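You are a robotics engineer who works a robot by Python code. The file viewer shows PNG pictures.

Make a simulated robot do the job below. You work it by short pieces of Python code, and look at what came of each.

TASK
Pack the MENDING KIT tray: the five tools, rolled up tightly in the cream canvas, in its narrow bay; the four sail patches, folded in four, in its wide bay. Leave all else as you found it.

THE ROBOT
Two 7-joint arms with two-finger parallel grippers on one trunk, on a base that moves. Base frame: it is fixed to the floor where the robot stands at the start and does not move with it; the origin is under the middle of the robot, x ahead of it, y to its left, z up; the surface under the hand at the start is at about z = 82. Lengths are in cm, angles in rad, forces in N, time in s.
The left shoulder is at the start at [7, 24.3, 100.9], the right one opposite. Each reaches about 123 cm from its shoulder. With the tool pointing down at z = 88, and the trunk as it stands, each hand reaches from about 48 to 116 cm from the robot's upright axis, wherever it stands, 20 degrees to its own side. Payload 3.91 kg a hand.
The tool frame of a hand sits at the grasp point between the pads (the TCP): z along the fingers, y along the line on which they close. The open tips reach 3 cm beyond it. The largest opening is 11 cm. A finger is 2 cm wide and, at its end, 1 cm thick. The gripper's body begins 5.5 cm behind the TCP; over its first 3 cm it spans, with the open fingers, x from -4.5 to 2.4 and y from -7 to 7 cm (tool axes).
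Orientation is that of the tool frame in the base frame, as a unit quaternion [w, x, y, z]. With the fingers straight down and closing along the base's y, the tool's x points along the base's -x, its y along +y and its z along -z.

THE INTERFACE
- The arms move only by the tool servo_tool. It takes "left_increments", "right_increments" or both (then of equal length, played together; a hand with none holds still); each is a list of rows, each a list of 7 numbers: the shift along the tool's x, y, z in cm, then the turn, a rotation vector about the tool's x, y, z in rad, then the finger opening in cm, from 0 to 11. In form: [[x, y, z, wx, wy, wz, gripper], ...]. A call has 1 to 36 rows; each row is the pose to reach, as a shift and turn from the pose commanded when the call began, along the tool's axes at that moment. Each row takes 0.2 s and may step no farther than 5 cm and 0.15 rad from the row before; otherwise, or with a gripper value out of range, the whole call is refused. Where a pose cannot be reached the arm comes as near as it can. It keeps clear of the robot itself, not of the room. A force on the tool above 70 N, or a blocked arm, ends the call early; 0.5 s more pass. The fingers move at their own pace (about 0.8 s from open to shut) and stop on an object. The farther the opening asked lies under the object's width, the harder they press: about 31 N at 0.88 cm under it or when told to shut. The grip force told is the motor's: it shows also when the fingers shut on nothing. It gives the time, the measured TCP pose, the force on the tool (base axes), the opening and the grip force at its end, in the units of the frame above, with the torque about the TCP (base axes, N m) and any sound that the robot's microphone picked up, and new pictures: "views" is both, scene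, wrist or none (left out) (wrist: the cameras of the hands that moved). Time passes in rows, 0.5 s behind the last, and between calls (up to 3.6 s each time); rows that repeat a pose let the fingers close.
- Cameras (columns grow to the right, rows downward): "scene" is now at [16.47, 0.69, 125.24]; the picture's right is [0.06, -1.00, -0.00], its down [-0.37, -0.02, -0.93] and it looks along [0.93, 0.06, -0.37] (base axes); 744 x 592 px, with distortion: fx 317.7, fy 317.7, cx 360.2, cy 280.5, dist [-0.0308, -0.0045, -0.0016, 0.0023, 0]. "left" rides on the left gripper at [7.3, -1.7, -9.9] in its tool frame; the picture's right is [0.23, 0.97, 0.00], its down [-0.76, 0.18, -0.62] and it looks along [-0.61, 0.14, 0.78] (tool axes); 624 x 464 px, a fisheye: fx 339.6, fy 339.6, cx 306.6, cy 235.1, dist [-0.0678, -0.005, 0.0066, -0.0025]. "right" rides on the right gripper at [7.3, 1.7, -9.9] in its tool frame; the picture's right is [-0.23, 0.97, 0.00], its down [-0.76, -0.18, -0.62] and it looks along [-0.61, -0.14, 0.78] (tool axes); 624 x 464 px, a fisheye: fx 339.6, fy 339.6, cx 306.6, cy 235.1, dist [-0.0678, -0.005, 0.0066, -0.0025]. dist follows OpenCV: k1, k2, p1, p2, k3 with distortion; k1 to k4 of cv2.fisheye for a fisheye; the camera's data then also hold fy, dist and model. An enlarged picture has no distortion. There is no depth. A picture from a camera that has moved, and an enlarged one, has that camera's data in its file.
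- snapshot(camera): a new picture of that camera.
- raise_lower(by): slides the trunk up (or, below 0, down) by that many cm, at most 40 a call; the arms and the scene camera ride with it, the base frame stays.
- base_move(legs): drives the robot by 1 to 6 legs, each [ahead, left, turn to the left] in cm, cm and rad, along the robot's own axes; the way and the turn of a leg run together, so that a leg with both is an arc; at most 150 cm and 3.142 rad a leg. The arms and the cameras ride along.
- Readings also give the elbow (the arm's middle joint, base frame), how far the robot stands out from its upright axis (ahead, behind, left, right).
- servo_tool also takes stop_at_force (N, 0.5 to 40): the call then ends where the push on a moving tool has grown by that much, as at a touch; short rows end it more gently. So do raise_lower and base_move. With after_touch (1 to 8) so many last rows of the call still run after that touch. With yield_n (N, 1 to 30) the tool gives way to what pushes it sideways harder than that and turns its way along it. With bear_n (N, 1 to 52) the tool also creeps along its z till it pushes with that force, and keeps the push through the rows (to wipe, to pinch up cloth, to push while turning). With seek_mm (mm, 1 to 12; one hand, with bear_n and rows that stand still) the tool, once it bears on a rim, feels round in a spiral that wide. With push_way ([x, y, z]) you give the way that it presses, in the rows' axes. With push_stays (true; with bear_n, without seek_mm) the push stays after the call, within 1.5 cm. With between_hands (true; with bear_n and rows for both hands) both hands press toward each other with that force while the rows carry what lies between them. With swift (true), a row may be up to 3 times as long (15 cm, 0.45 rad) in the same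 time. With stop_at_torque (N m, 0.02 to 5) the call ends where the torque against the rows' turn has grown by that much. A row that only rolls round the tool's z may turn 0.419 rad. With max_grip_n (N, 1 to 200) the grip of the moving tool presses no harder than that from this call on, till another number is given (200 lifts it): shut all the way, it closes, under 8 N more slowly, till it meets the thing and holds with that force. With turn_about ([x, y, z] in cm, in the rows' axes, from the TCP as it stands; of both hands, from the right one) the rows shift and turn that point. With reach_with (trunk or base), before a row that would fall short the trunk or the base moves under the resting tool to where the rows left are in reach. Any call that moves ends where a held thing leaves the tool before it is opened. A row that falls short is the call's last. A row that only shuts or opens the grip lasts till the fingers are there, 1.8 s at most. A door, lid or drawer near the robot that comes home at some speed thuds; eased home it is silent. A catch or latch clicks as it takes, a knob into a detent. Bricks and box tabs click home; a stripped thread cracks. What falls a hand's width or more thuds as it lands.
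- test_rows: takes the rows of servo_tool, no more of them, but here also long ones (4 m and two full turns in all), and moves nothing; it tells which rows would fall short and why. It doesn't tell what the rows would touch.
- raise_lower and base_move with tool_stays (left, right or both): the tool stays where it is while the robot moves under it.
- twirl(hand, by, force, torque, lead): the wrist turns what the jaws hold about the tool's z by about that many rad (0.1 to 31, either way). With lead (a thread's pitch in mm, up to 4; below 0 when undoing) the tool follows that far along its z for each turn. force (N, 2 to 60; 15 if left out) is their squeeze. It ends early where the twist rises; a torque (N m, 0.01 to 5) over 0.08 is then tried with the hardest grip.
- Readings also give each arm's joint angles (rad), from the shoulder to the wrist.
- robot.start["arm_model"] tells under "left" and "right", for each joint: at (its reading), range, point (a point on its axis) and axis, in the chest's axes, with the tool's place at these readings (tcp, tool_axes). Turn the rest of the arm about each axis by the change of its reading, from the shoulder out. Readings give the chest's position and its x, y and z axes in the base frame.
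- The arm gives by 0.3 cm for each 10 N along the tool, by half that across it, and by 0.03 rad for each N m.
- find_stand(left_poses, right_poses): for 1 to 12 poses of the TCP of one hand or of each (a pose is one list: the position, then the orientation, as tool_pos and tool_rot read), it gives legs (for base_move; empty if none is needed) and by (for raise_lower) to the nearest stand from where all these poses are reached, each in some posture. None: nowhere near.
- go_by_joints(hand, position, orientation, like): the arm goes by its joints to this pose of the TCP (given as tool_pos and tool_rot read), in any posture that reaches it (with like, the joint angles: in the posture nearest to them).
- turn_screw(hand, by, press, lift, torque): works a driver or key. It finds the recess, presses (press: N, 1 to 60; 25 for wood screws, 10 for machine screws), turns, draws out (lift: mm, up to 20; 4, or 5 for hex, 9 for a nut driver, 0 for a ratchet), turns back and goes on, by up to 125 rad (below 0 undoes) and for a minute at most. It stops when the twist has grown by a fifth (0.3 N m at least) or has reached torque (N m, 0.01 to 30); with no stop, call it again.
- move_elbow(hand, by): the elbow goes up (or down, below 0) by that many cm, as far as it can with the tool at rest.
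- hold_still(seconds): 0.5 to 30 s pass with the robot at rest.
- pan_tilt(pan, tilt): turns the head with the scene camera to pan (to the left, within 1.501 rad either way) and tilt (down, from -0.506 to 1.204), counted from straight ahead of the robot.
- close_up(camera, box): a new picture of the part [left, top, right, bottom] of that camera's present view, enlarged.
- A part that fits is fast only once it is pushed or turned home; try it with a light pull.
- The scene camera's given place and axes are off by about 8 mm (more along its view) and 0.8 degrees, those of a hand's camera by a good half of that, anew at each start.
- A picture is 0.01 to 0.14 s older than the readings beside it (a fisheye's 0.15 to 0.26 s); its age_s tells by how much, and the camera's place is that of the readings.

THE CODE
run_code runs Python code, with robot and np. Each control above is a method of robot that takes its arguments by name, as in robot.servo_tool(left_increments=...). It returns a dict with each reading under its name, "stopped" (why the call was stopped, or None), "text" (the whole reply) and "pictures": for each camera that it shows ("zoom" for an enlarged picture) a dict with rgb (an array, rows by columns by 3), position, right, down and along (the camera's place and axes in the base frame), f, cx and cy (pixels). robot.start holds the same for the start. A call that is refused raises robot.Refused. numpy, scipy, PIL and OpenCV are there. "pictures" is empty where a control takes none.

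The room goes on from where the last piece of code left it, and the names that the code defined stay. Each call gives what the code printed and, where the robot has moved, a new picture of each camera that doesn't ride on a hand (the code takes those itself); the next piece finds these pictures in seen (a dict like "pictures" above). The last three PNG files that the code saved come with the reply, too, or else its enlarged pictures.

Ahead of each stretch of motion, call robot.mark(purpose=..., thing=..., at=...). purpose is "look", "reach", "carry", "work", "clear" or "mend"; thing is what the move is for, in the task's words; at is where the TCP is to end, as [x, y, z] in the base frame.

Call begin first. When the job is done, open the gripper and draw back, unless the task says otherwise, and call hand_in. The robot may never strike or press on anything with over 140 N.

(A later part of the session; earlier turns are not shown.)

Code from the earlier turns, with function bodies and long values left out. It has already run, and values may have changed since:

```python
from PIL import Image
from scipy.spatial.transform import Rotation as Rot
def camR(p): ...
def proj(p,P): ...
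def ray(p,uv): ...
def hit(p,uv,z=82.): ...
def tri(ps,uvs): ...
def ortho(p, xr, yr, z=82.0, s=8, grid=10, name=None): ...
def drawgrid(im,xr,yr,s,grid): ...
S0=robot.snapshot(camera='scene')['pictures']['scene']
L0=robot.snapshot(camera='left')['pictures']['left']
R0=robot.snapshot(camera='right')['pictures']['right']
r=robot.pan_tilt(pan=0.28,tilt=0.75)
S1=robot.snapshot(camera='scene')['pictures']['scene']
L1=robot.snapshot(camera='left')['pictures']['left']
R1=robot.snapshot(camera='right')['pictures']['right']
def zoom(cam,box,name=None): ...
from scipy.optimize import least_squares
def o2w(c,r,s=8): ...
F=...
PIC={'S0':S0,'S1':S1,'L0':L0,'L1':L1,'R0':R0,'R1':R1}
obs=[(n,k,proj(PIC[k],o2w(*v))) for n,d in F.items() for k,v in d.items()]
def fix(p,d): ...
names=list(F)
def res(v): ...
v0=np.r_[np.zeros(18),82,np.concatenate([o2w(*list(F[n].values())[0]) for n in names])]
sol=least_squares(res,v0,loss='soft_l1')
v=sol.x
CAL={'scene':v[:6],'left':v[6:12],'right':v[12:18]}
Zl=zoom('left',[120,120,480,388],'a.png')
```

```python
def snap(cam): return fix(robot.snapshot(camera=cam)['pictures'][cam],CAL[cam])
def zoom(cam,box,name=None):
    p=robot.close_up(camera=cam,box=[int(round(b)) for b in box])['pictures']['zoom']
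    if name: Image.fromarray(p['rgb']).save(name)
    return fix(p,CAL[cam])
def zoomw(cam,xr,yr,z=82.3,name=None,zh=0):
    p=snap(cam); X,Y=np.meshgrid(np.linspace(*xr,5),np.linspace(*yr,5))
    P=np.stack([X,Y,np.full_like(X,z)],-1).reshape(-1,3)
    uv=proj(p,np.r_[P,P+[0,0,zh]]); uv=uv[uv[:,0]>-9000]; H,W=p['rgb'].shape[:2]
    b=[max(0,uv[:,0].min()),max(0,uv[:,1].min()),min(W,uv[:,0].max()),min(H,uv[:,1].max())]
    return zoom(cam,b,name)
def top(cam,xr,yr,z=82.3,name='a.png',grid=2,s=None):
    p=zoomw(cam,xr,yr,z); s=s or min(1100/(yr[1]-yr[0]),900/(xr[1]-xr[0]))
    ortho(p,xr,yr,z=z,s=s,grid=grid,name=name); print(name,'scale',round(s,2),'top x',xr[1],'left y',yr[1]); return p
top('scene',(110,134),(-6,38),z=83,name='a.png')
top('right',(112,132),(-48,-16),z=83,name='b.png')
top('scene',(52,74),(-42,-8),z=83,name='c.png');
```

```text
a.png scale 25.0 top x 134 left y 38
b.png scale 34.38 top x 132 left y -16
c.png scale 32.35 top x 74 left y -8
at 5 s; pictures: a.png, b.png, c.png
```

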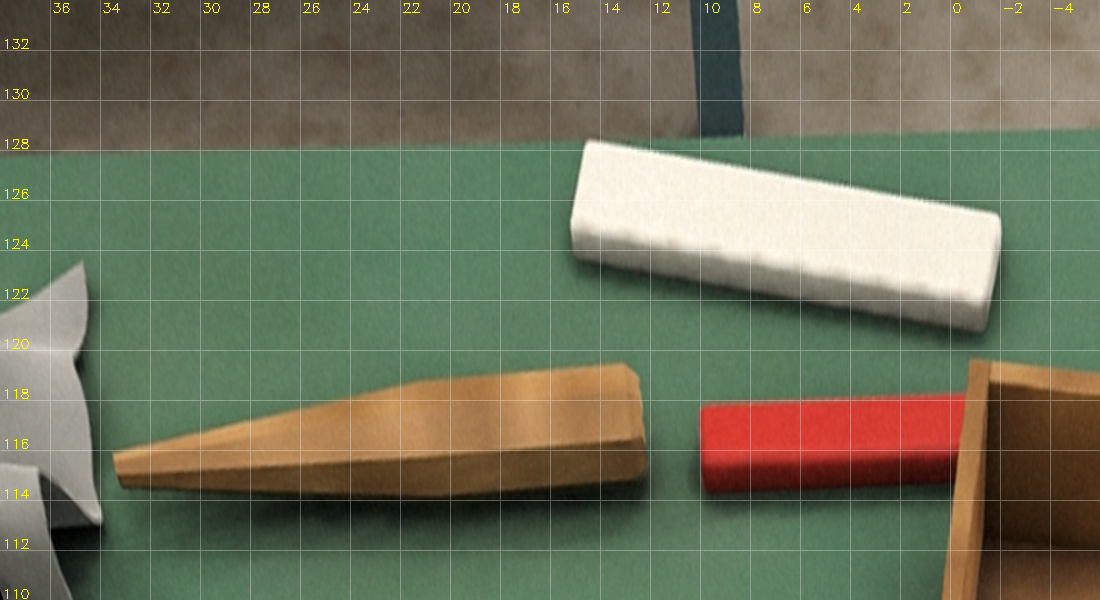

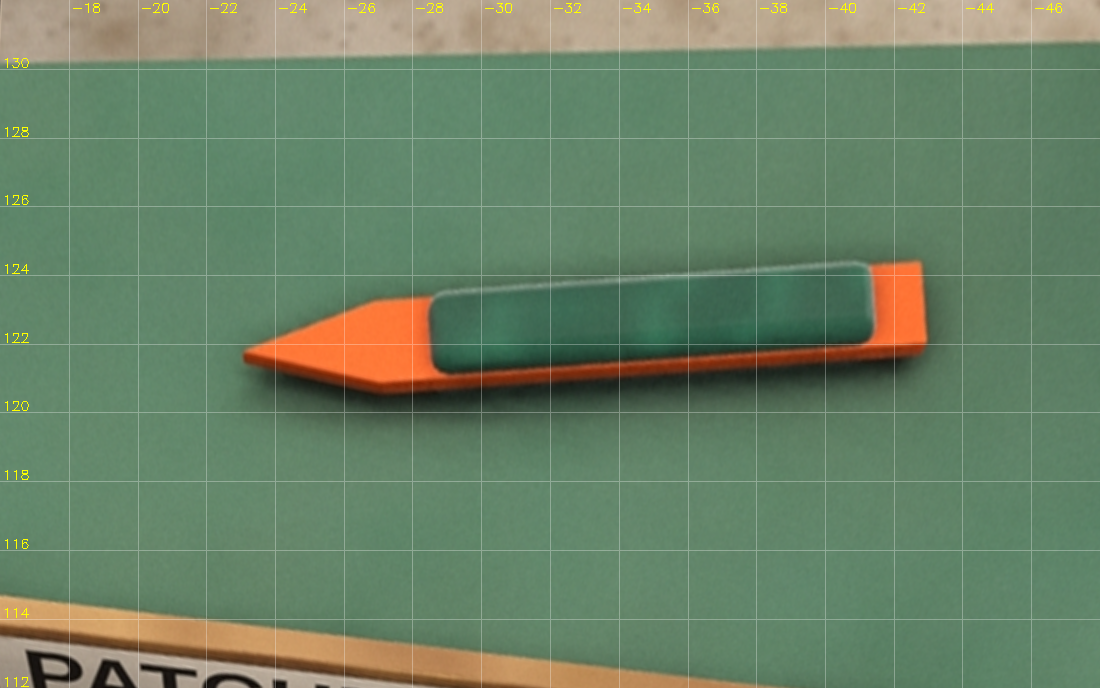

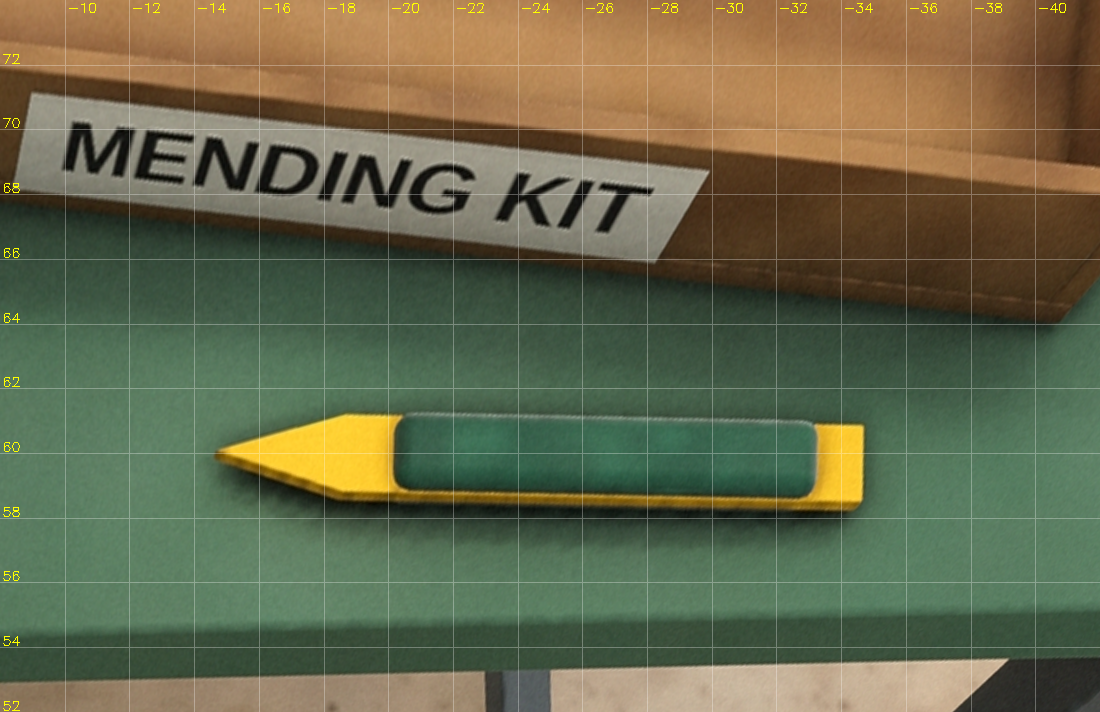

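```python
from scipy.spatial.transform import Slerp
def q2R(q): return Rot.from_quat([q[1],q[2],q[3],q[0]])
def R2q(R): x,y,z,w=R.as_quat(); return [float(w),float(x),float(y),float(z)]
DOWN=Rot.from_matrix(np.diag([-1.,1,-1]))
def ori(yaw=0,rx=0,ry=0,post=0):
    "fingers down, yawed; then leaned about base x (rx), then about base y (ry), then yawed again (deg)"
    return Rot.from_euler('z',post,degrees=True)*Rot.from_euler('y',ry,degrees=True)*Rot.from_euler('x',rx,degrees=True)*Rot.from_euler('z',yaw,degrees=True)*DOWN
def tcp(tip,R,d=3.): return np.asarray(tip,float)-R.apply([0,0,d])
ST=dict(r); GR={'left':11.,'right':11.}
def upd(r):
    for k,v in r.items():
        if k!='pictures': ST[k]=v
    return r
def pose(h): return np.array(ST[h+'_tool_pos'],float),q2R(ST[h+'_tool_rot'])
def tip(h): p,R=pose(h); return p+R.apply([0,0,3.])
AM=robot.start['arm_model']
def fk(h,q):
    m=AM[h]; R=Rot.identity(); t=np.zeros(3); pts=[]
    for i in range(7):
        a=np.array(m['axis'][i]);a=a/np.linalg.norm(a);p=np.array(m['point'][i]); pts.append(R.apply(p)+t)
        Ri=Rot.from_rotvec(a*(q[i]-m['at'][i])); t=t+R.apply(p-Ri.apply(p)); R=R*Ri
    return R.apply(m['tcp'])+t,R*Rot.from_matrix(np.array(m['tool_axes']).T),np.array(pts)
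def chest(): return np.array(ST['chest position']),Rot.from_matrix(np.array(ST['chest axes']).T)
def ik(h,p,R,q0=None,cp=None):
    c,C=chest(); c=c if cp is None else np.array(cp)
    q0=np.array(ST[h+'_joint angles'] if q0 is None else q0); rg=np.array(AM[h]['range'])
    def f(q):
        a,B,_=fk(h,q); return np.r_[C.apply(a)+c-p,30*(R.inv()*C*B).as_rotvec(),.05*(q-q0)*[3,3,3,1,1,1,.3]]
    s=least_squares(f,np.clip(q0,rg[:,0]+.06,rg[:,1]-.06),bounds=(rg[:,0]+.05,rg[:,1]-.05))
    return s.x,np.linalg.norm(s.fun[:6]),C.apply(fk(h,s.x)[2][3])+c
for h in('left','right'):
    a,B,_=fk(h,ST[h+'_joint angles']);c,C=chest();print(h,C.apply(a)+c,ST[h+'_tool_pos'])
for cp in([24,12,130.7],[24,12,121]):
  print(cp)
  for n,h,t,R in [('gauge','right',[125.2,6.4,82],ori(-100)),('gauge','left',[125.2,6.4,82],ori(80)),('orange','right',[122.3,-34,82],ori(-87)),('yellow','right',[59.7,-25.5,82],ori(-90)),('fid','left',[116,19,82],ori(92)),('knife','left',[116.5,6,82],ori(92)),
    ('edge','left',[99,36,82],ori(90,-10)),('edge','right',[99,13,82],ori(-90,10))]+[('roll%d'%a,h,[80,24.5+s*6,83],ori(s*90,-s*25,a)) for h,s in(('left',1),('right',-1)) for a in(35,0,-60)]:
    q,e,el=ik(h,tcp(t,R),R,cp=cp); print(n,h,round(e,2),q.round(2),el.round(0))
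```

```text
left [ 71.421  31.011 137.436] [72.51, 31.03, 136.68]
right [ 83.731 -26.724 127.643] [84.67, -26.64, 126.84]
[24, 12, 130.7]
gauge right 0.0 [ 1.33  0.13 -1.68  0.67 -1.61  1.3  -0.84] [ 82. -16. 118.]
gauge left 0.0 [ 1.36 -0.1  -1.89  0.42 -1.38  1.26 -1.22] [ 82.  27. 119.]
orange right 0.0 [ 1.34  0.61 -1.7   0.81 -1.53  1.25 -1.42] [ 75. -40. 120.]
yellow right 0.0 [ 1.29  1.44 -2.04  2.46 -2.22  1.15 -0.4 ] [ 39. -65. 126.]
fid left 0.0 [ 1.48  0.31 -1.98  1.14 -1.46  1.14 -0.72] [ 82.  50. 124.]
knife left 0.0 [ 1.45  0.11 -1.95  0.97 -1.45  1.18 -0.67] [ 84.  39. 123.]
edge left 0.0 [ 1.57  0.79 -2.09  1.7  -1.52  0.91 -0.71] [ 70.  72. 129.]
edge right 0.0 [ 1.35  0.47 -1.78  1.62 -1.72  1.11 -0.4 ] [ 78. -34. 119.]
roll35 left 0.0 [ 1.52  0.84 -2.14  1.84 -0.92  1.05 -0.84] [ 68.  74. 127.]
roll0 left 0.0 [ 1.57  0.98 -2.18  2.12 -1.7   0.66 -0.48] [ 63.  79. 129.]
roll-60 left 0.0 [-0.29  0.6  -0.28  2.28 -2.81  0.67 -1.18] [21. 66. 87.]
roll35 right 0.0 [ 1.28  0.51 -1.81  1.75 -1.12  1.04 -0.44] [ 77. -36. 116.]
roll0 right 0.0 [ 1.3   0.57 -1.85  2.03 -1.96  0.87 -0.03] [ 75. -39. 117.]
roll-60 right 2.96 [-0.41 -0.35 -0.21  2.18 -2.81  0.86 -2.1 ] [13.  7. 83.]
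[24, 12, 121]
gauge right 0.0 [ 1.43  0.2  -1.67  0.81 -1.59  1.39 -0.77] [ 83. -19. 113.]
gauge left 0.0 [ 1.49 -0.01 -1.89  0.63 -1.36  1.32 -1.12] [ 84.  32. 116.]
orange right 0.0 [ 1.44  0.67 -1.69  0.93 -1.53  1.35 -1.36] [ 74. -43. 115.]
yellow right 4.41 [ 0.77  1.51 -1.27  2.46 -1.92  1.32 -0.58] [ 36. -66. 117.]
fid left 0.0 [ 1.59  0.35 -1.95  1.23 -1.42  1.22 -0.69] [ 82.  52. 121.]
knife left 0.0 [ 1.56  0.15 -1.92  1.07 -1.41  1.25 -0.64] [ 84.  41. 119.]
edge left 0.0 [ 1.68  0.84 -2.05  1.78 -1.46  1.03 -0.7 ] [ 69.  74. 124.]
edge right 0.0 [ 1.45  0.51 -1.74  1.7  -1.64  1.2  -0.37] [ 79. -35. 114.]
roll35 left 0.0 [ 1.64  0.9  -2.1   1.93 -0.89  1.13 -0.75] [ 66.  77. 122.]
roll0 left 0.0 [ 1.69  1.04 -2.13  2.21 -1.58  0.78 -0.49] [ 60.  81. 123.]
roll-60 left 0.01 [-0.18  0.72 -0.3   2.43 -2.81  0.83 -1.  ] [26. 71. 80.]
roll35 right 0.0 [ 1.39  0.54 -1.76  1.85 -1.07  1.09 -0.35] [ 77. -37. 112.]
roll0 right 0.0 [ 1.41  0.6  -1.78  2.12 -1.84  0.95 -0.01] [ 76. -40. 113.]
roll-60 right 5.31 [-0.34 -0.35 -0.23  2.31 -2.81  1.04 -2.03] [16.  7. 72.]
at 5 s; pictures: none, as the robot has not moved
```

```python
for dist in(62,75,88):
 for lean in (15,25):
  print('dist',dist,'lean',lean)
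  q0,_,_=ik('left',tcp([dist,6,83],ori(90,-lean)),ori(90,-lean),cp=[1,0,130.7])
  for seq in((0,20,40,60),(-20,-40,-60)):
    q=q0
    for a in seq:
      R=ori(90,-lean,a); q,e,el=ik('left',tcp([dist,6,83],R),R,q0=q,cp=[1,0,130.7]); print('  ',a,round(e,2),q.round(2),el.round(0))
print(ori(90,-25).as_matrix())
```

```text
dist 62 lean 15
   0 0.0 [ 1.54  0.66 -2.09  2.01 -1.78  0.84 -0.18] [ 52.  55. 128.]
   20 0.0 [ 1.52  0.61 -2.06  1.83 -1.27  0.98 -0.5 ] [ 53.  53. 127.]
   40 0.0 [ 1.48  0.54 -2.05  1.64 -0.9   1.21 -0.69] [ 55.  49. 125.]
   60 0.0 [ 1.41  0.47 -2.06  1.44 -0.63  1.48 -0.76] [ 56.  46. 121.]
   -20 0.0 [ 1.51  0.68 -2.12  2.14 -2.39  0.88  0.18] [ 51.  56. 126.]
   -40 1.78 [ 0.93  0.8  -1.55  2.2  -2.81  1.15 -0.09] [ 39.  60. 107.]
   -60 3.19 [-0.31 -0.35 -0.01  2.19 -2.81  0.92 -2.12] [-5.  6. 81.]
dist 62 lean 25
   0 0.0 [ 1.53  0.72 -2.1   2.01 -1.72  0.66 -0.29] [ 50.  57. 127.]
   20 0.0 [ 1.51  0.67 -2.07  1.84 -1.16  0.84 -0.62] [ 51.  55. 126.]
   40 0.0 [ 1.47  0.6  -2.06  1.66 -0.8   1.09 -0.76] [ 53.  52. 124.]
   60 0.0 [ 1.4   0.53 -2.06  1.47 -0.54  1.36 -0.79] [ 54.  49. 121.]
   -20 0.0 [ 1.49  0.75 -2.12  2.13 -2.43  0.68  0.14] [ 48.  59. 125.]
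   -40 0.02 [ 0.52  0.8  -1.11  2.2  -2.81  0.99 -0.41] [28. 61. 97.]
   -60 0.01 [-0.24 -0.04 -0.17  2.2  -2.81  0.93 -1.76] [-2. 22. 77.]
dist 75 lean 15
   0 0.0 [ 1.54  0.57 -2.04  1.71 -1.54  0.85 -0.48] [ 54.  51. 128.]
   20 0.0 [ 1.51  0.5  -2.02  1.5  -1.11  1.09 -0.74] [ 56.  47. 126.]
   40 0.0 [ 1.45  0.41 -2.02  1.26 -0.82  1.39 -0.86] [ 57.  43. 123.]
   60 0.0 [ 1.37  0.3  -2.02  1.   -0.61  1.73 -0.89] [ 58.  37. 119.]
   -20 0.0 [ 1.53  0.62 -2.07  1.87 -2.15  0.77 -0.08] [ 53.  53. 127.]
   -40 0.0 [ 1.47  0.64 -2.1   1.96 -2.78  0.85  0.29] [ 52.  54. 124.]
   -60 3.71 [-0.04 -0.35  0.07  1.97 -2.81  0.94 -2.11] [ 9.  6. 80.]
dist 75 lean 25
   0 0.0 [ 1.53  0.62 -2.05  1.71 -1.4   0.7  -0.63] [ 53.  53. 127.]
   20 0.0 [ 1.5   0.55 -2.03  1.51 -0.97  0.97 -0.85] [ 55.  50. 126.]
   40 0.0 [ 1.44  0.46 -2.02  1.29 -0.7   1.28 -0.91] [ 56.  45. 123.]
   60 0.0 [ 1.37  0.36 -2.02  1.05 -0.49  1.61 -0.89] [ 57.  40. 119.]
   -20 0.0 [ 1.51  0.68 -2.07  1.86 -2.1   0.57 -0.18] [ 51.  55. 126.]
   -40 0.0 [ 1.37  0.73 -1.98  1.95 -2.81  0.66  0.18] [ 48.  58. 121.]
   -60 0.01 [ 0.05  0.16 -0.3   1.97 -2.81  0.87 -1.48] [13. 32. 77.]
dist 88 lean 15
   0 0.0 [ 1.5   0.45 -1.99  1.34 -1.32  0.92 -0.78] [ 57.  45. 126.]
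   20 0.0 [ 1.46  0.34 -1.97  1.07 -1.    1.25 -0.97] [ 59.  39. 124.]
   40 0.0 [ 1.38  0.18 -1.97  0.68 -0.8   1.66 -1.08] [ 60.  30. 119.]
   60 2.82 [ 1.35 -0.02 -2.52  0.34 -0.18  1.96 -1.19] [ 59.  21. 116.]
   -20 0.0 [ 1.51  0.52 -2.02  1.54 -1.86  0.7  -0.41] [ 55.  48. 126.]
   -40 0.0 [ 1.47  0.56 -2.04  1.67 -2.58  0.68  0.09] [ 54.  50. 124.]
   -60 3.69 [ 0.23 -0.02 -0.15  1.7  -2.81  0.86 -1.69] [23. 22. 79.]
dist 88 lean 25
   0 0.0 [ 1.49  0.49 -1.99  1.34 -1.14  0.81 -0.94] [ 56.  47. 125.]
   20 0.0 [ 1.45  0.39 -1.98  1.09 -0.85  1.16 -1.06] [ 58.  41. 123.]
   40 0.0 [ 1.37  0.24 -1.97  0.74 -0.66  1.56 -1.09] [ 59.  34. 119.]
   60 1.47 [ 1.32 -0.   -2.52  0.28 -0.03  1.96 -1.15] [ 59.  22. 114.]
   -20 0.0 [ 1.49  0.56 -2.02  1.53 -1.69  0.53 -0.61] [ 54.  50. 125.]
   -40 0.0 [ 1.43  0.61 -2.01  1.65 -2.58  0.47  0.02] [ 53.  53. 123.]
   -60 0.01 [ 0.47  0.47 -0.74  1.69 -2.81  0.67 -0.97] [32. 46. 88.]
[[-0.    -1.     0.   ]
 [-0.906  0.    -0.423]
 [ 0.423 -0.    -0.906]]
at 5 s; pictures: none, as the robot has not moved
```

```python
def dense(h,wps,blend=4.,start=None):
    p0,R0=start or pose(h); P=[p0];Rs=[R0];G=[GR[h]]
    for w in wps:
        P.append(np.array(w[0],float)); Rs.append(w[1] if len(w)>1 and w[1] is not None else Rs[-1]); G.append(w[2] if len(w)>2 and w[2] is not None else G[-1])
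    P=np.array(P); n=len(wps); sl=Slerp(np.arange(n+1),Rot.concatenate(Rs))
    L=np.linalg.norm(np.diff(P,axis=0),axis=1); u=np.linspace(0,n,60*n+1)
    X=np.stack([np.interp(u,np.arange(n+1),P[:,k]) for k in range(3)],1)
    for i in range(1,n):
        if blend<=0 or min(L[i-1],L[i])<1e-6: continue
        a=min(.5,blend/L[i-1]); b=min(.5,blend/L[i]); A=P[i]+(P[i-1]-P[i])*a; B=P[i]+(P[i+1]-P[i])*b
        m=(u>=i-a)&(u<=i+b); t=np.where(u[m]<i,.5*(u[m]-i+a)/a,.5+.5*(u[m]-i)/b)[:,None]
        X[m]=(1-t)**2*A+2*t*(1-t)*P[i]+t**2*B
    return X,sl(u),np.array(G)[np.clip(np.ceil(u).astype(int),1,n)]
def cost(d,v,w):
    X,R,G=d; return np.r_[0,np.cumsum(np.maximum(np.maximum(np.linalg.norm(np.diff(X,axis=0),axis=1)/v,(R[:-1].inv()*R[1:]).magnitude()/w),1e-6))]
def ease(N,k=2):
    s=np.ones(N); 
    for i in range(min(k,N//2)): s[i]=min(s[i],(i+1)/(k+1)); s[-1-i]=min(s[-1-i],(i+1)/(k+1))
    return np.cumsum(s)/s.sum(),s.sum()
def resample(d,c,fr):
    X,R,G=d; idx=np.interp(fr*c[-1],c,np.arange(len(c)))
    Xs=np.stack([np.interp(idx,np.arange(len(c)),X[:,k]) for k in range(3)],1)
    return [(x,r,float(G[int(np.ceil(i-1e-9))])) for x,r,i in zip(Xs,Slerp(np.arange(len(c)),R)(np.clip(idx,0,len(c)-1)),idx)]
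def plan(left=None,right=None,v=4.,w=.13,blend=4.,sync=False,k=2):
    D={h:dense(h,x,blend) for h,x in(('left',left),('right',right)) if x}
    C={h:cost(d,v,w) for h,d in D.items()}
    if sync and len(D)==2:
        c=np.r_[0,np.cumsum(np.maximum(np.diff(C['left']),np.diff(C['right'])))]; C={h:c for h in C}
    T=max(c[-1] for c in C.values()); N=max(1,int(np.ceil(T)))
    while ease(N,k)[1]<T: N+=1
    return {h:resample(D[h],C[h],ease(N,k)[0]) for h in D}
def torows(h,seq,start=None):
    p0,R0=start or pose(h); return [[float(a) for a in np.r_[R0.inv().apply(x-p0),(R0.inv()*R).as_rotvec(),g]] for x,R,g in seq]
def test(pl):
    N=len(next(iter(pl.values()))); ix=np.unique(np.linspace(0,N-1,min(N,36)).round().astype(int))
    return robot.test_rows(**{h+'_increments':torows(h,[s[i] for i in ix]) for h,s in pl.items()})
def show(r=None):
    o=[]
    for h in('left','right'): o.append('%s tip %s open %.2f grip %.1f F %s'%(h[0],tip(h).round(2),ST[h+'_opening'],ST[h+'_grasp_force'],ST[h+'_wrist_force']))
    print('t',ST['time'],' | '.join(o),'stopped:',ST.get('stopped'))
    if r is not None:
        ex=[l for l in r['text'].split('\n') if l.split(':')[0] not in robot.start]
        if ex: print('   ',ex)
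def run(pl,**kw):
    N=len(next(iter(pl.values()))); nch=int(np.ceil(N/36)); cuts=np.linspace(0,N,nch+1).round().astype(int)
    for a,b in zip(cuts[:-1],cuts[1:]):
        r=upd(robot.servo_tool(**{h+'_increments':torows(h,s[a:b]) for h,s in pl.items()},**kw))
        for h,s in pl.items(): GR[h]=s[b-1][2]
        if r['stopped']: break
    show(r); return r
def mark(purpose,thing,at): robot.mark(purpose=purpose,thing=thing,at=[round(float(a),1) for a in at])
mark('reach','the tools at the back of the table',[106.6,-16.7,126.8])
r=upd(robot.base_move(legs=[[22,10,0]])); print(r['text'])
pl=plan(right=[(tcp([125,6.4,90],ori(-100)),ori(-100),6.)])
t=test(pl); print(t.keys()); print(t['text'])
```

```text
time: 8.4
left_tool_pos: [94.4, 41.43, 136.66]
left_tool_rot: [-0.001, -0.003, 1.0, 0.0]
left_wrist_force: [0.2, 0.0, -0.2]
left_wrist_torque: [0.01, 0.02, 0.0]
left_opening: 11.0
left_grasp_force: 0.1
left_joint angles: [2.126, 0.956, -1.796, 1.836, -1.213, 1.709, -2.272]
left_elbow: [58.1, 76.5, 148.1]
right_tool_pos: [106.89, -16.17, 126.84]
right_tool_rot: [-0.001, -0.003, 1.0, -0.001]
right_wrist_force: [0.2, 0.2, -0.2]
right_wrist_torque: [-0.03, 0.01, 0.0]
right_opening: 11.0
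right_grasp_force: 0.0
right_joint angles: [1.768, 0.794, -1.555, 1.602, -1.435, 1.716, -2.321]
right_elbow: [69.1, -50.0, 138.8]
trunk travel left (down, up): [-75.3, 18.7]
robot x, y, heading: [22.0, 10.07, 0.007]
stands out: [91.0, 27.0, 76.0, 68.0]
chest position: [23.52, 10.06, 130.73]
chest axes: [[0.9999, 0.0056, -0.0114], [-0.0056, 1.0, -0.001], [0.0114, 0.0011, 0.9999]]
head pan, tilt: [0.279, 0.75]
dict_keys(['stopped', 'text', 'every row is in reach', 'pictures'])
every row is in reach
at 8 s; pictures: scene
```

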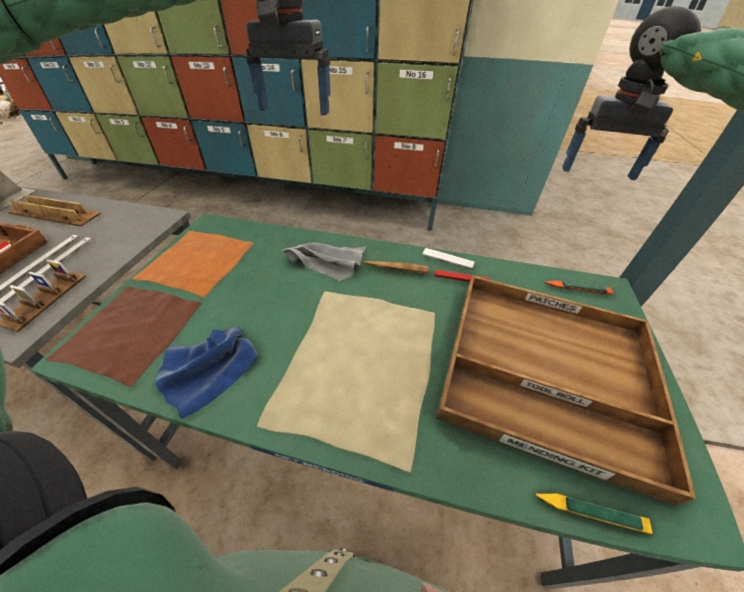

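```python
S2=snap('scene');L2=snap('left');R2=snap('right')
top('scene',(110,134),(-12,38),z=83,name='a.png')
top('right',(110,134),(-48,20),z=83,name='b.png')
top('left',(110,134),(-12,38),z=83,name='c.png')
RG=ori(90-10.3); RO=ori(-90+3.6)
pl=plan(left=[(tcp([125,6.4,90],RG),RG,6.),(tcp([125,6.4,82],RG),RG,6.)],right=[(tcp([122.4,-34,90],RO),RO,5.),(tcp([122.4,-34,82],RO),RO,5.)])
print(test(pl)['text'])
```

```text
a.png scale 22.0 top x 134 left y 38
b.png scale 16.18 top x 134 left y 20
c.png scale 22.0 top x 134 left y 38
every row is in reach
at 8 s; pictures: scene, a.png, b.png, c.png
```

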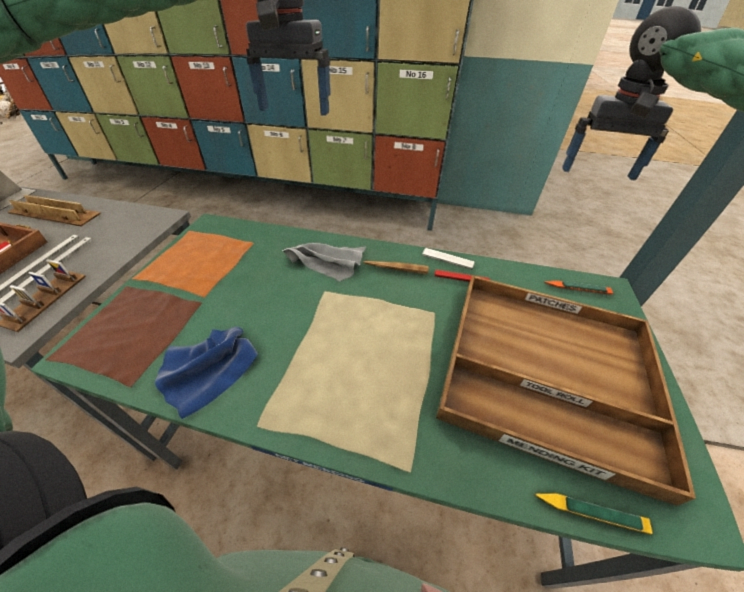

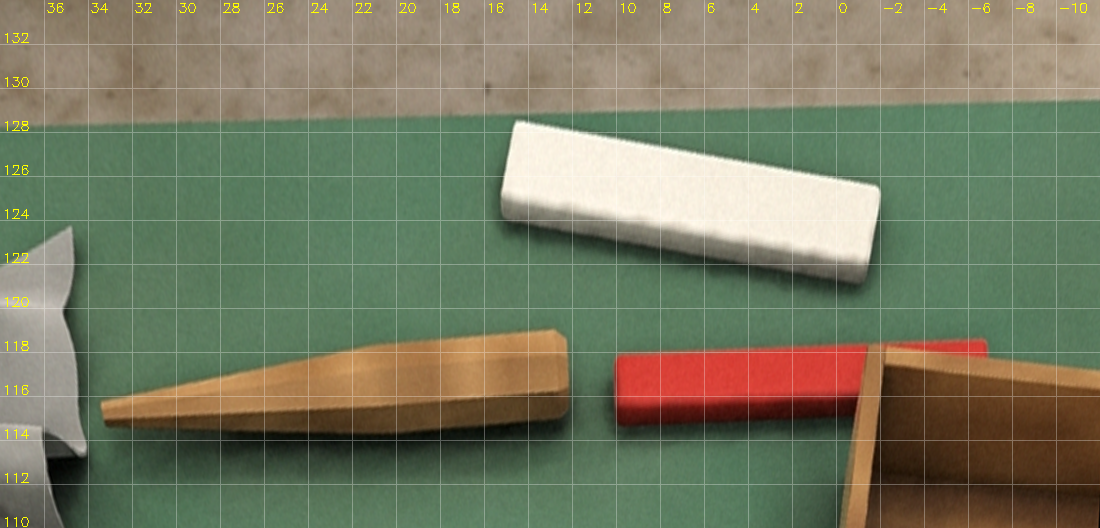

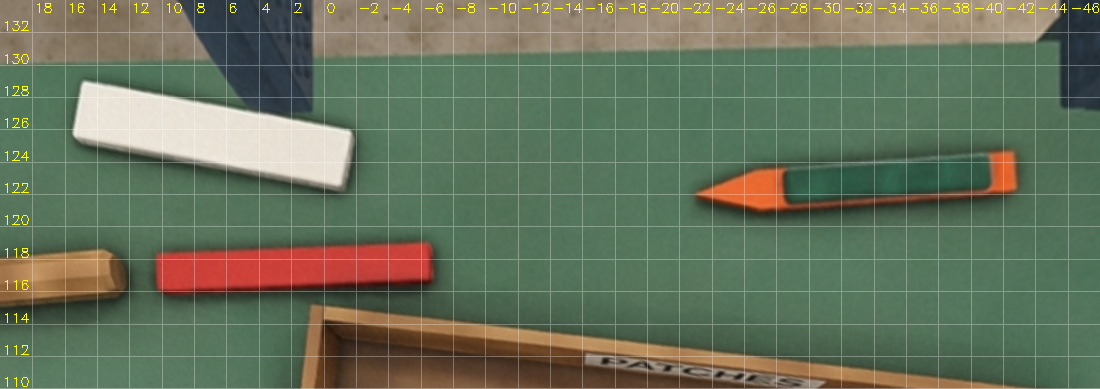

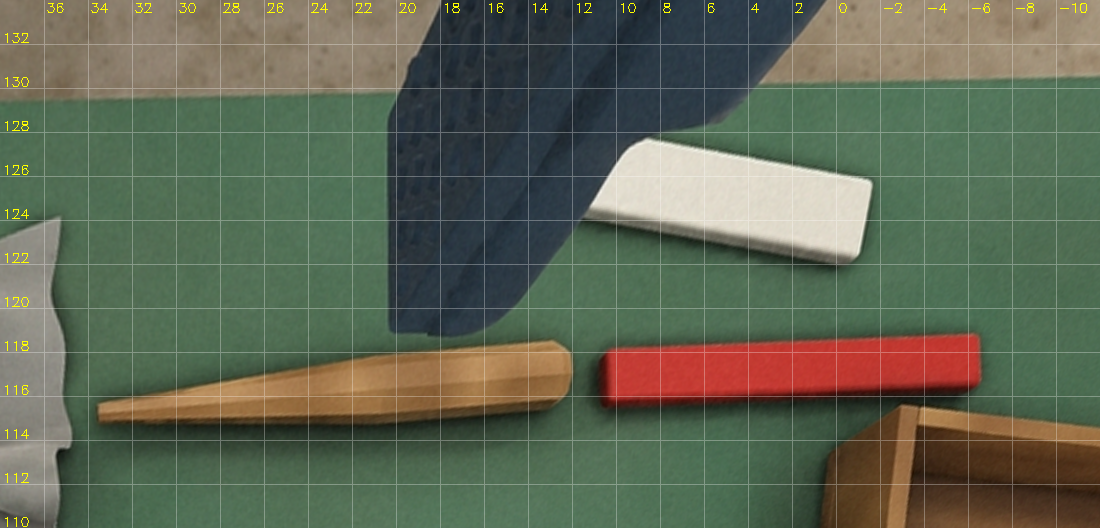

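```python
mark('reach','white gauge and orange needle (tools)',[125.6,6.7,90])
pl=plan(left=[(tcp([123,9,97],RG),RG,6.),(tcp([125.6,6.7,87],RG),RG,6.)],right=[(tcp([121,-32,97],RO),RO,5.),(tcp([122.7,-33.5,87],RO),RO,5.)])
print(test(pl)['text']); r=run(pl); print(r['text'])
L3=snap('left');R3=snap('right')
top('left',(116,134),(-4,20),z=82.8,name='a.png')
top('right',(114,132),(-46,-20),z=82.8,name='b.png')
Image.fromarray(np.hstack([L3['rgb'],R3['rgb']])).save('c.png')
```

```text
every row is in reach
t 12.7 l tip [125.47   6.41  87.05] open 5.98 grip 0.2 F [0.0, 0.0, -0.2] | r tip [122.62 -33.67  86.94] open 5.02 grip 0.1 F [0.0, -0.1, 0.3] stopped: None
    ["left joints allow a turn about the tool's z of: [1.745, -4.189]", "right joints allow a turn about the tool's z of: [4.363, -1.571]"]
time: 12.7
left_tool_pos: [125.48, 6.4, 90.05]
left_tool_rot: [0.0, -0.64, 0.768, 0.002]
left_wrist_force: [0.0, 0.0, -0.2]
left_wrist_torque: [0.0, 0.0, 0.0]
left_opening: 5.98
left_grasp_force: 0.2
left_joint angles: [1.482, -0.002, -1.97, 0.632, -1.3, 1.257, -1.147]
left_elbow: [82.6, 30.9, 124.5]
right_tool_pos: [122.62, -33.66, 89.94]
right_tool_rot: [0.001, 0.685, 0.729, -0.001]
right_wrist_force: [0.0, -0.1, 0.3]
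right_wrist_torque: [0.02, 0.0, 0.0]
right_opening: 5.02
right_grasp_force: 0.1
right_joint angles: [1.401, 0.651, -1.679, 0.939, -1.564, 1.309, -1.333]
right_elbow: [73.8, -43.9, 122.7]
left joints allow a turn about the tool's z of: [1.745, -4.189]
right joints allow a turn about the tool's z of: [4.363, -1.571]
trunk travel left (down, up): [-75.3, 18.7]
robot x, y, heading: [21.97, 10.06, 0.007]
stands out: [110.0, 27.0, 32.0, 63.0]
chest position: [23.71, 9.47, 130.64]
chest axes: [[0.9999, 0.0056, -0.013], [-0.0056, 1.0, 0.0035], [0.0131, -0.0034, 0.9999]]
head pan, tilt: [0.279, 0.75]
a.png scale 45.83 top x 134 left y 20
b.png scale 42.31 top x 132 left y -20
at 13 s; pictures: scene, a.png, b.png, c.png
```

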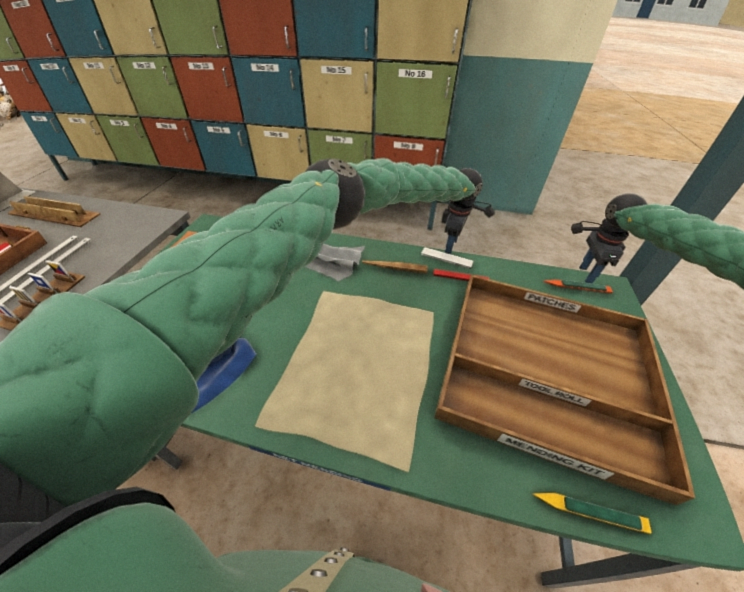

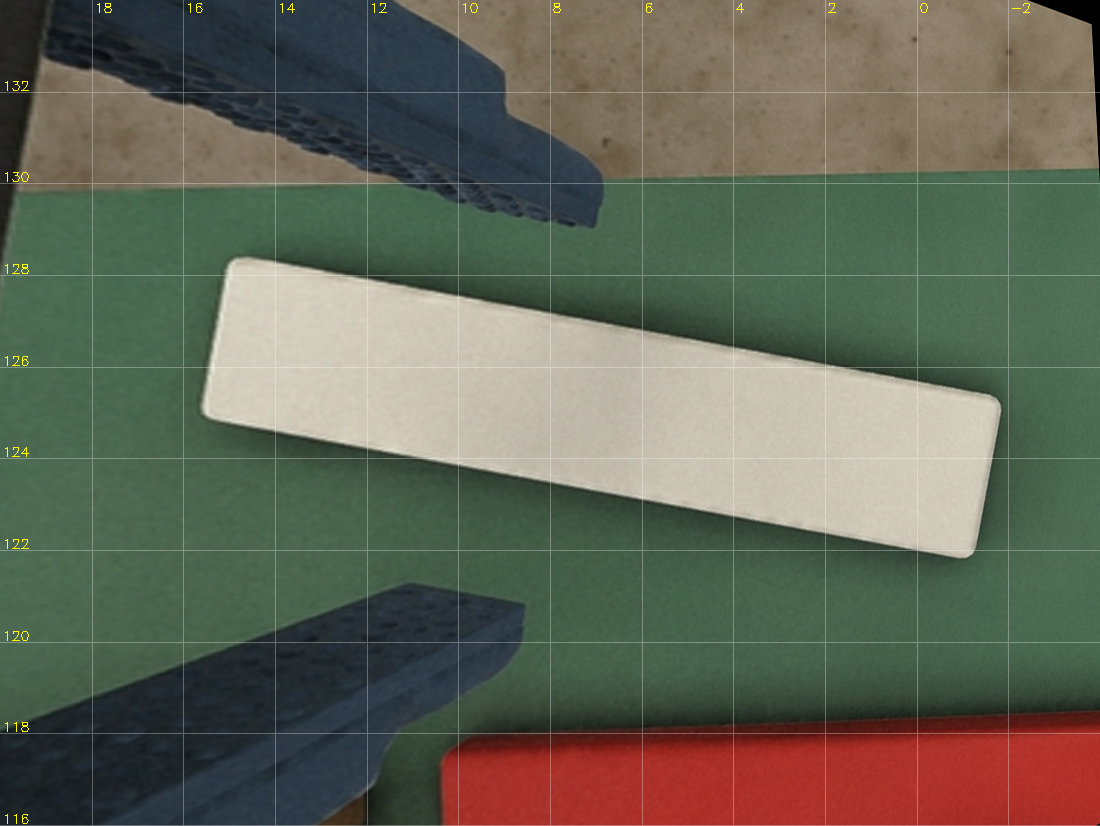

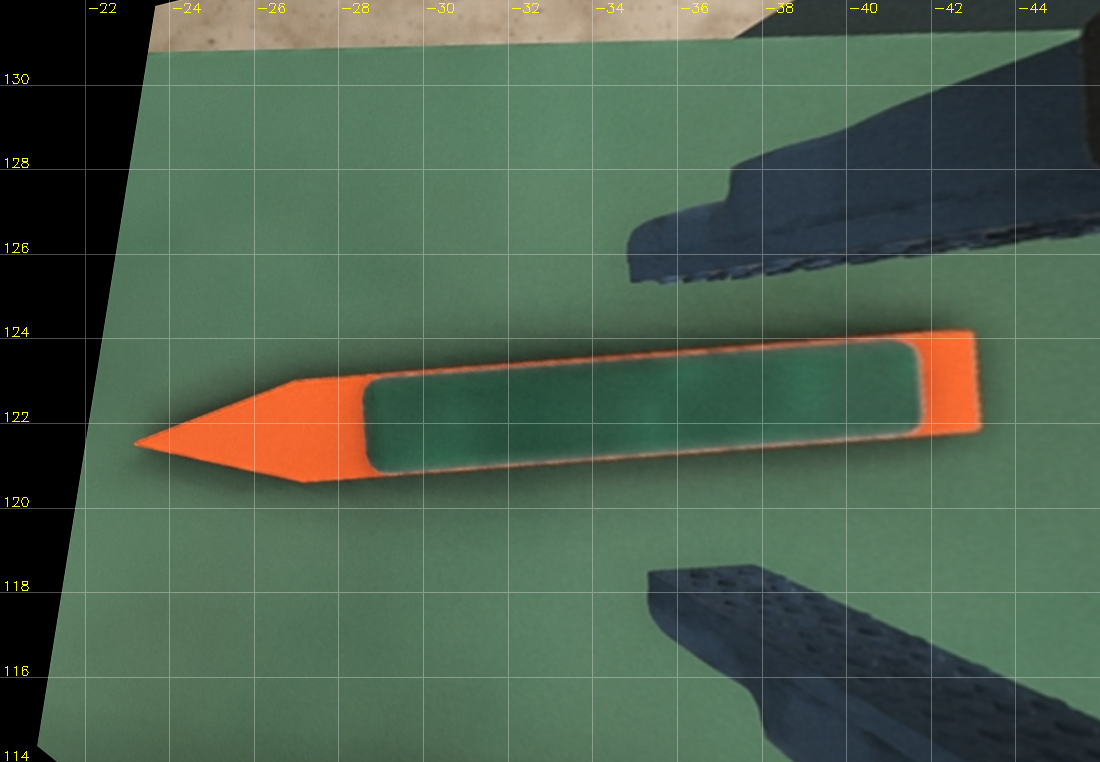

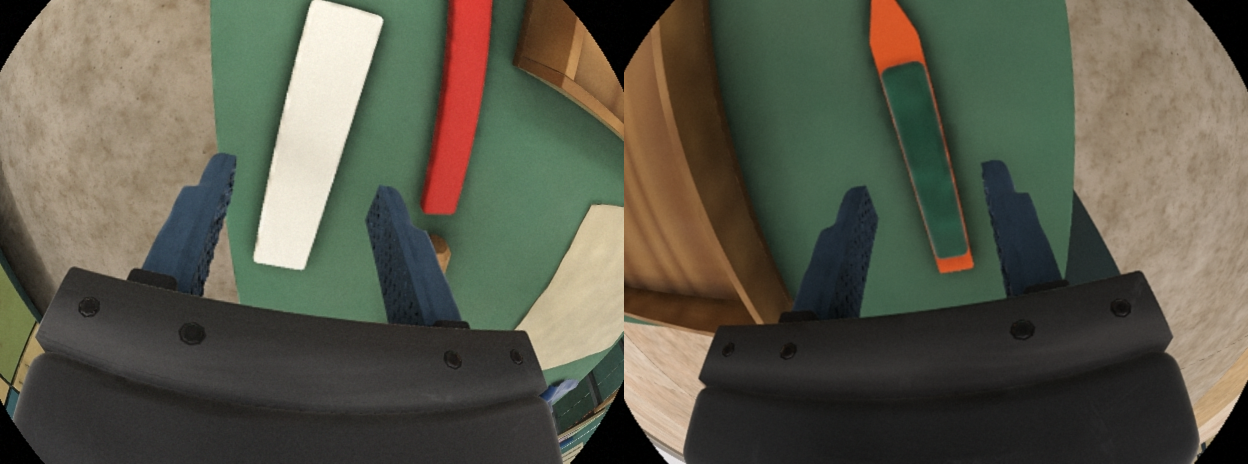

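```python
mark('reach','white gauge and orange needle (tools)',[125.15,6.9,85])
pl=plan(left=[(tcp([125.15,6.9,84.5],RG),RG),(tcp([125.15,6.9,81.7],RG),RG)],right=[(tcp([122.35,-33.8,84.5],RO),RO),(tcp([122.35,-33.8,81.9],RO),RO)],v=.45,blend=1,k=0)
r=run(pl,stop_at_force=2.5)
```

```text
t 16.0 l tip [125.22   6.94  82.06] open 5.98 grip 0.1 F [-0.2, -0.1, -0.1] | r tip [122.42 -33.82  82.14] open 5.02 grip 0.1 F [-0.3, 0.0, 0.4] stopped: stopped in row 13 (left hand): the force on the tool changed by as much as was asked; the commanded pose now lies on the row's line, as far along as the tool got
    ["left joints allow a turn about the tool's z of: [1.745, -4.189]", "right joints allow a turn about the tool's z of: [4.363, -1.571]", "stopped in row 13 (left hand): the force on the tool changed by as much as was asked; the commanded pose now lies on the row's line, as far along as the tool got"]
at 16 s; pictures: scene
```

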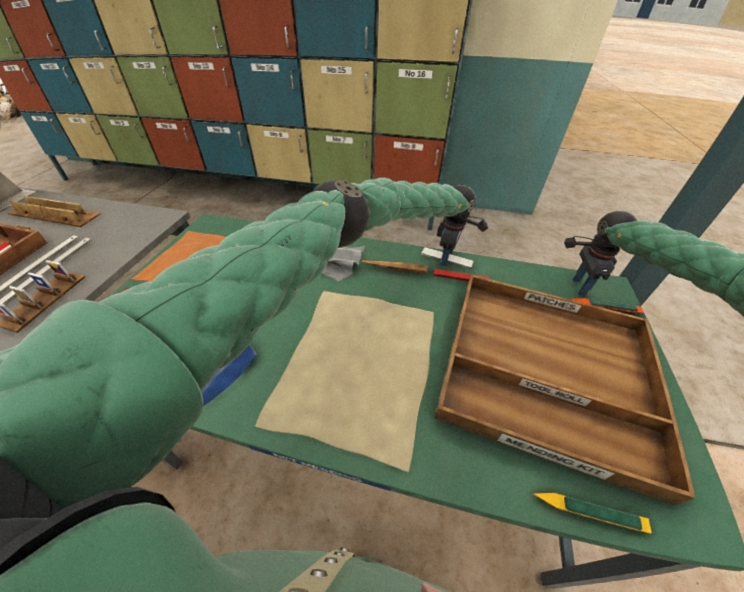

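```python
print(r['text'])
zoom('scene',[540,220,664,330],'a.png')
R4=snap('right');L4=snap('left')
Image.fromarray(np.hstack([L4['rgb'],R4['rgb']])).save('c.png')
```

```text
time: 16.0
left_tool_pos: [125.23, 6.95, 85.06]
left_tool_rot: [-0.002, -0.64, 0.768, 0.0]
left_wrist_force: [-0.2, -0.1, -0.1]
left_wrist_torque: [0.01, -0.02, -0.01]
left_opening: 5.98
left_grasp_force: 0.1
left_joint angles: [1.419, -0.023, -1.97, 0.565, -1.312, 1.22, -1.183]
left_elbow: [82.0, 29.9, 121.1]
right_tool_pos: [122.42, -33.81, 85.14]
right_tool_rot: [0.001, 0.685, 0.729, -0.001]
right_wrist_force: [-0.3, 0.0, 0.4]
right_wrist_torque: [0.0, -0.04, 0.0]
right_opening: 5.02
right_grasp_force: 0.1
right_joint angles: [1.349, 0.627, -1.679, 0.885, -1.569, 1.262, -1.358]
right_elbow: [74.1, -42.8, 120.2]
left joints allow a turn about the tool's z of: [1.745, -4.189]
right joints allow a turn about the tool's z of: [4.363, -1.571]
trunk travel left (down, up): [-75.2, 18.8]
robot x, y, heading: [21.97, 10.06, 0.007]
stands out: [110.0, 27.0, 31.0, 61.0]
chest position: [23.7, 9.48, 130.63]
chest axes: [[0.9999, 0.0057, -0.013], [-0.0057, 1.0, 0.0034], [0.013, -0.0033, 0.9999]]
head pan, tilt: [0.279, 0.75]
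stopped in row 13 (left hand): the force on the tool changed by as much as was asked; the commanded pose now lies on the row's line, as far along as the tool got
at 16 s; pictures: a.png, c.png
```

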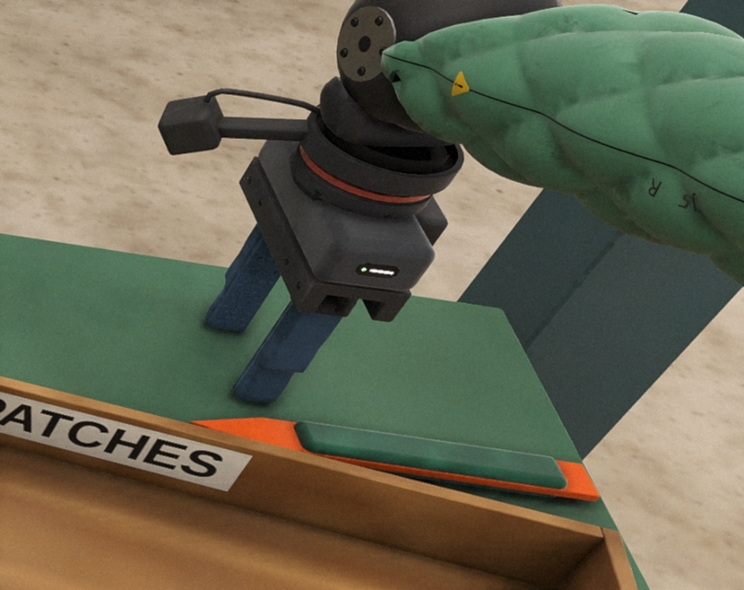

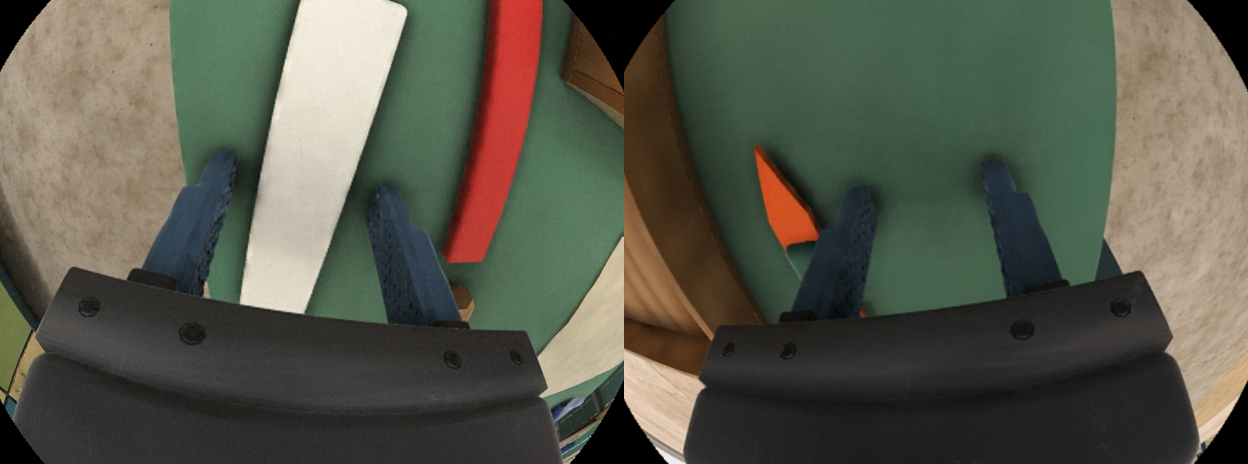

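```python
top('scene',(106,128),(-56,-24),z=82.8,name='a.png')
ortho(R4,(106,128),(-56,-24),z=82.8,s=34.38,grid=2,name='b.png');
```

```text
a.png scale 34.38 top x 128 left y -24
at 16 s; pictures: a.png, b.png
```

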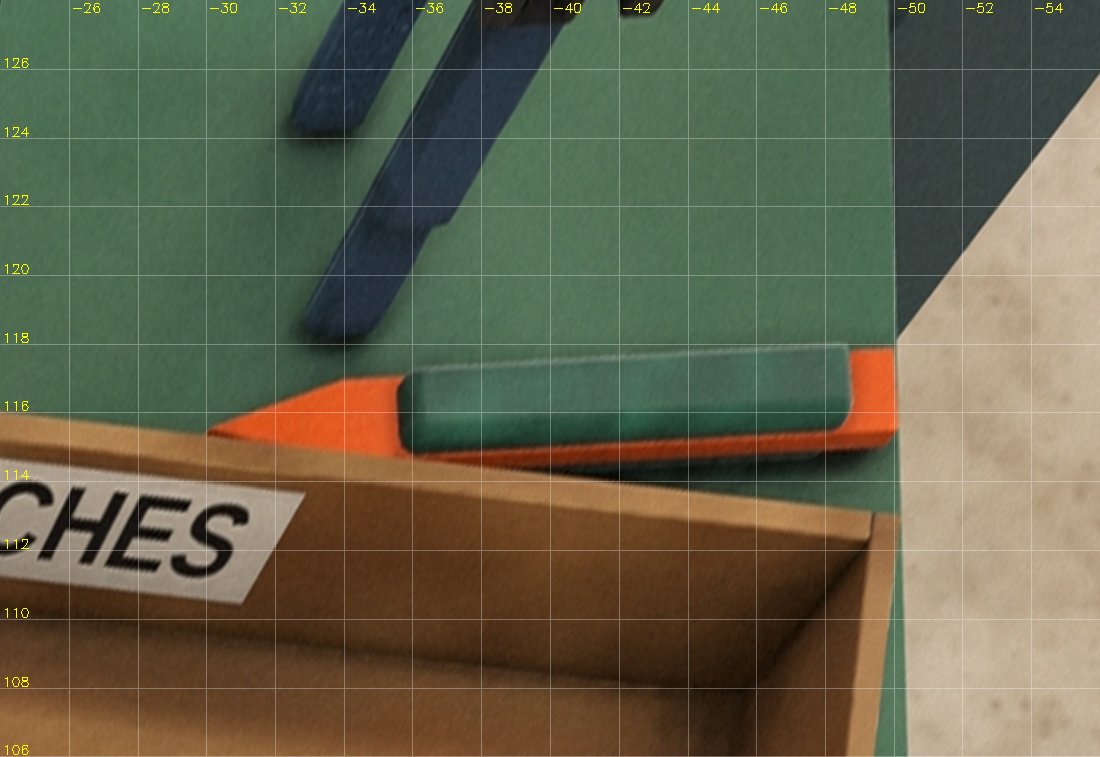

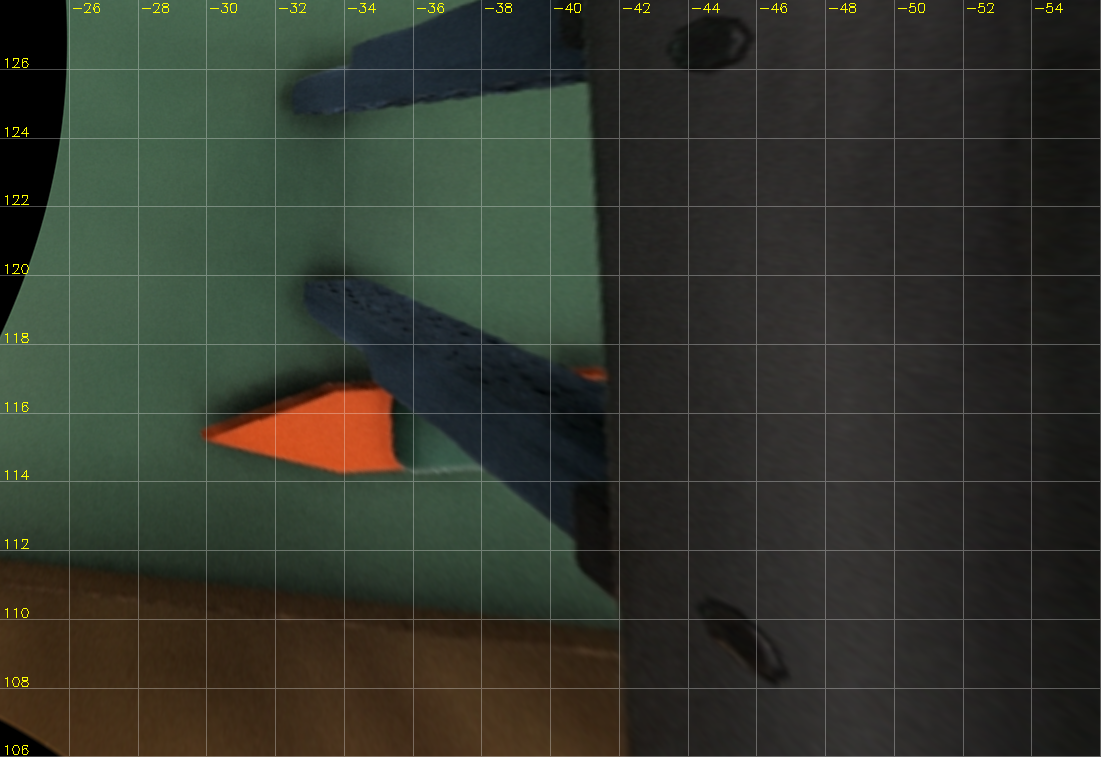

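```python
def hold(h,n,g=None):
    p,R=pose(h); return [(p,R,GR[h] if g is None else g)]*n
def pad(pl,n=None):
    n=n or max(len(s) for s in pl.values()); return {h:s+[s[-1]]*(n-len(s)) for h,s in pl.items()}
mark('mend','orange needle (tool), which has shifted',[116.05,-40.6,87.5])
pr=plan(right=[(tcp([122.35,-33.8,86.5],RO),RO),(tcp([116.05,-40.6,87],RO),RO),(tcp([116.05,-40.6,84.5],RO),RO)],v=2.5,blend=2)['right']
pl=pad({'left':[(tcp([125.15,6.9,82.1],RG),RG,0.)]*5,'right':pr})
r=run(pl)
top('right',(106,126),(-50,-26),z=82.8,name='b.png');
```

```text
t 18.8 l tip [125.18   6.9   82.12] open 3.51 grip 31.4 F [0.1, -0.1, 0.2] | r tip [115.9  -40.47  84.72] open 5.02 grip 0.0 F [0.1, 0.1, -0.3] stopped: None
    ["left joints allow a turn about the tool's z of: [1.745, -4.189]", "right joints allow a turn about the tool's z of: [4.363, -1.571]"]
b.png scale 45.0 top x 126 left y -26
at 19 s; pictures: scene, b.png
```

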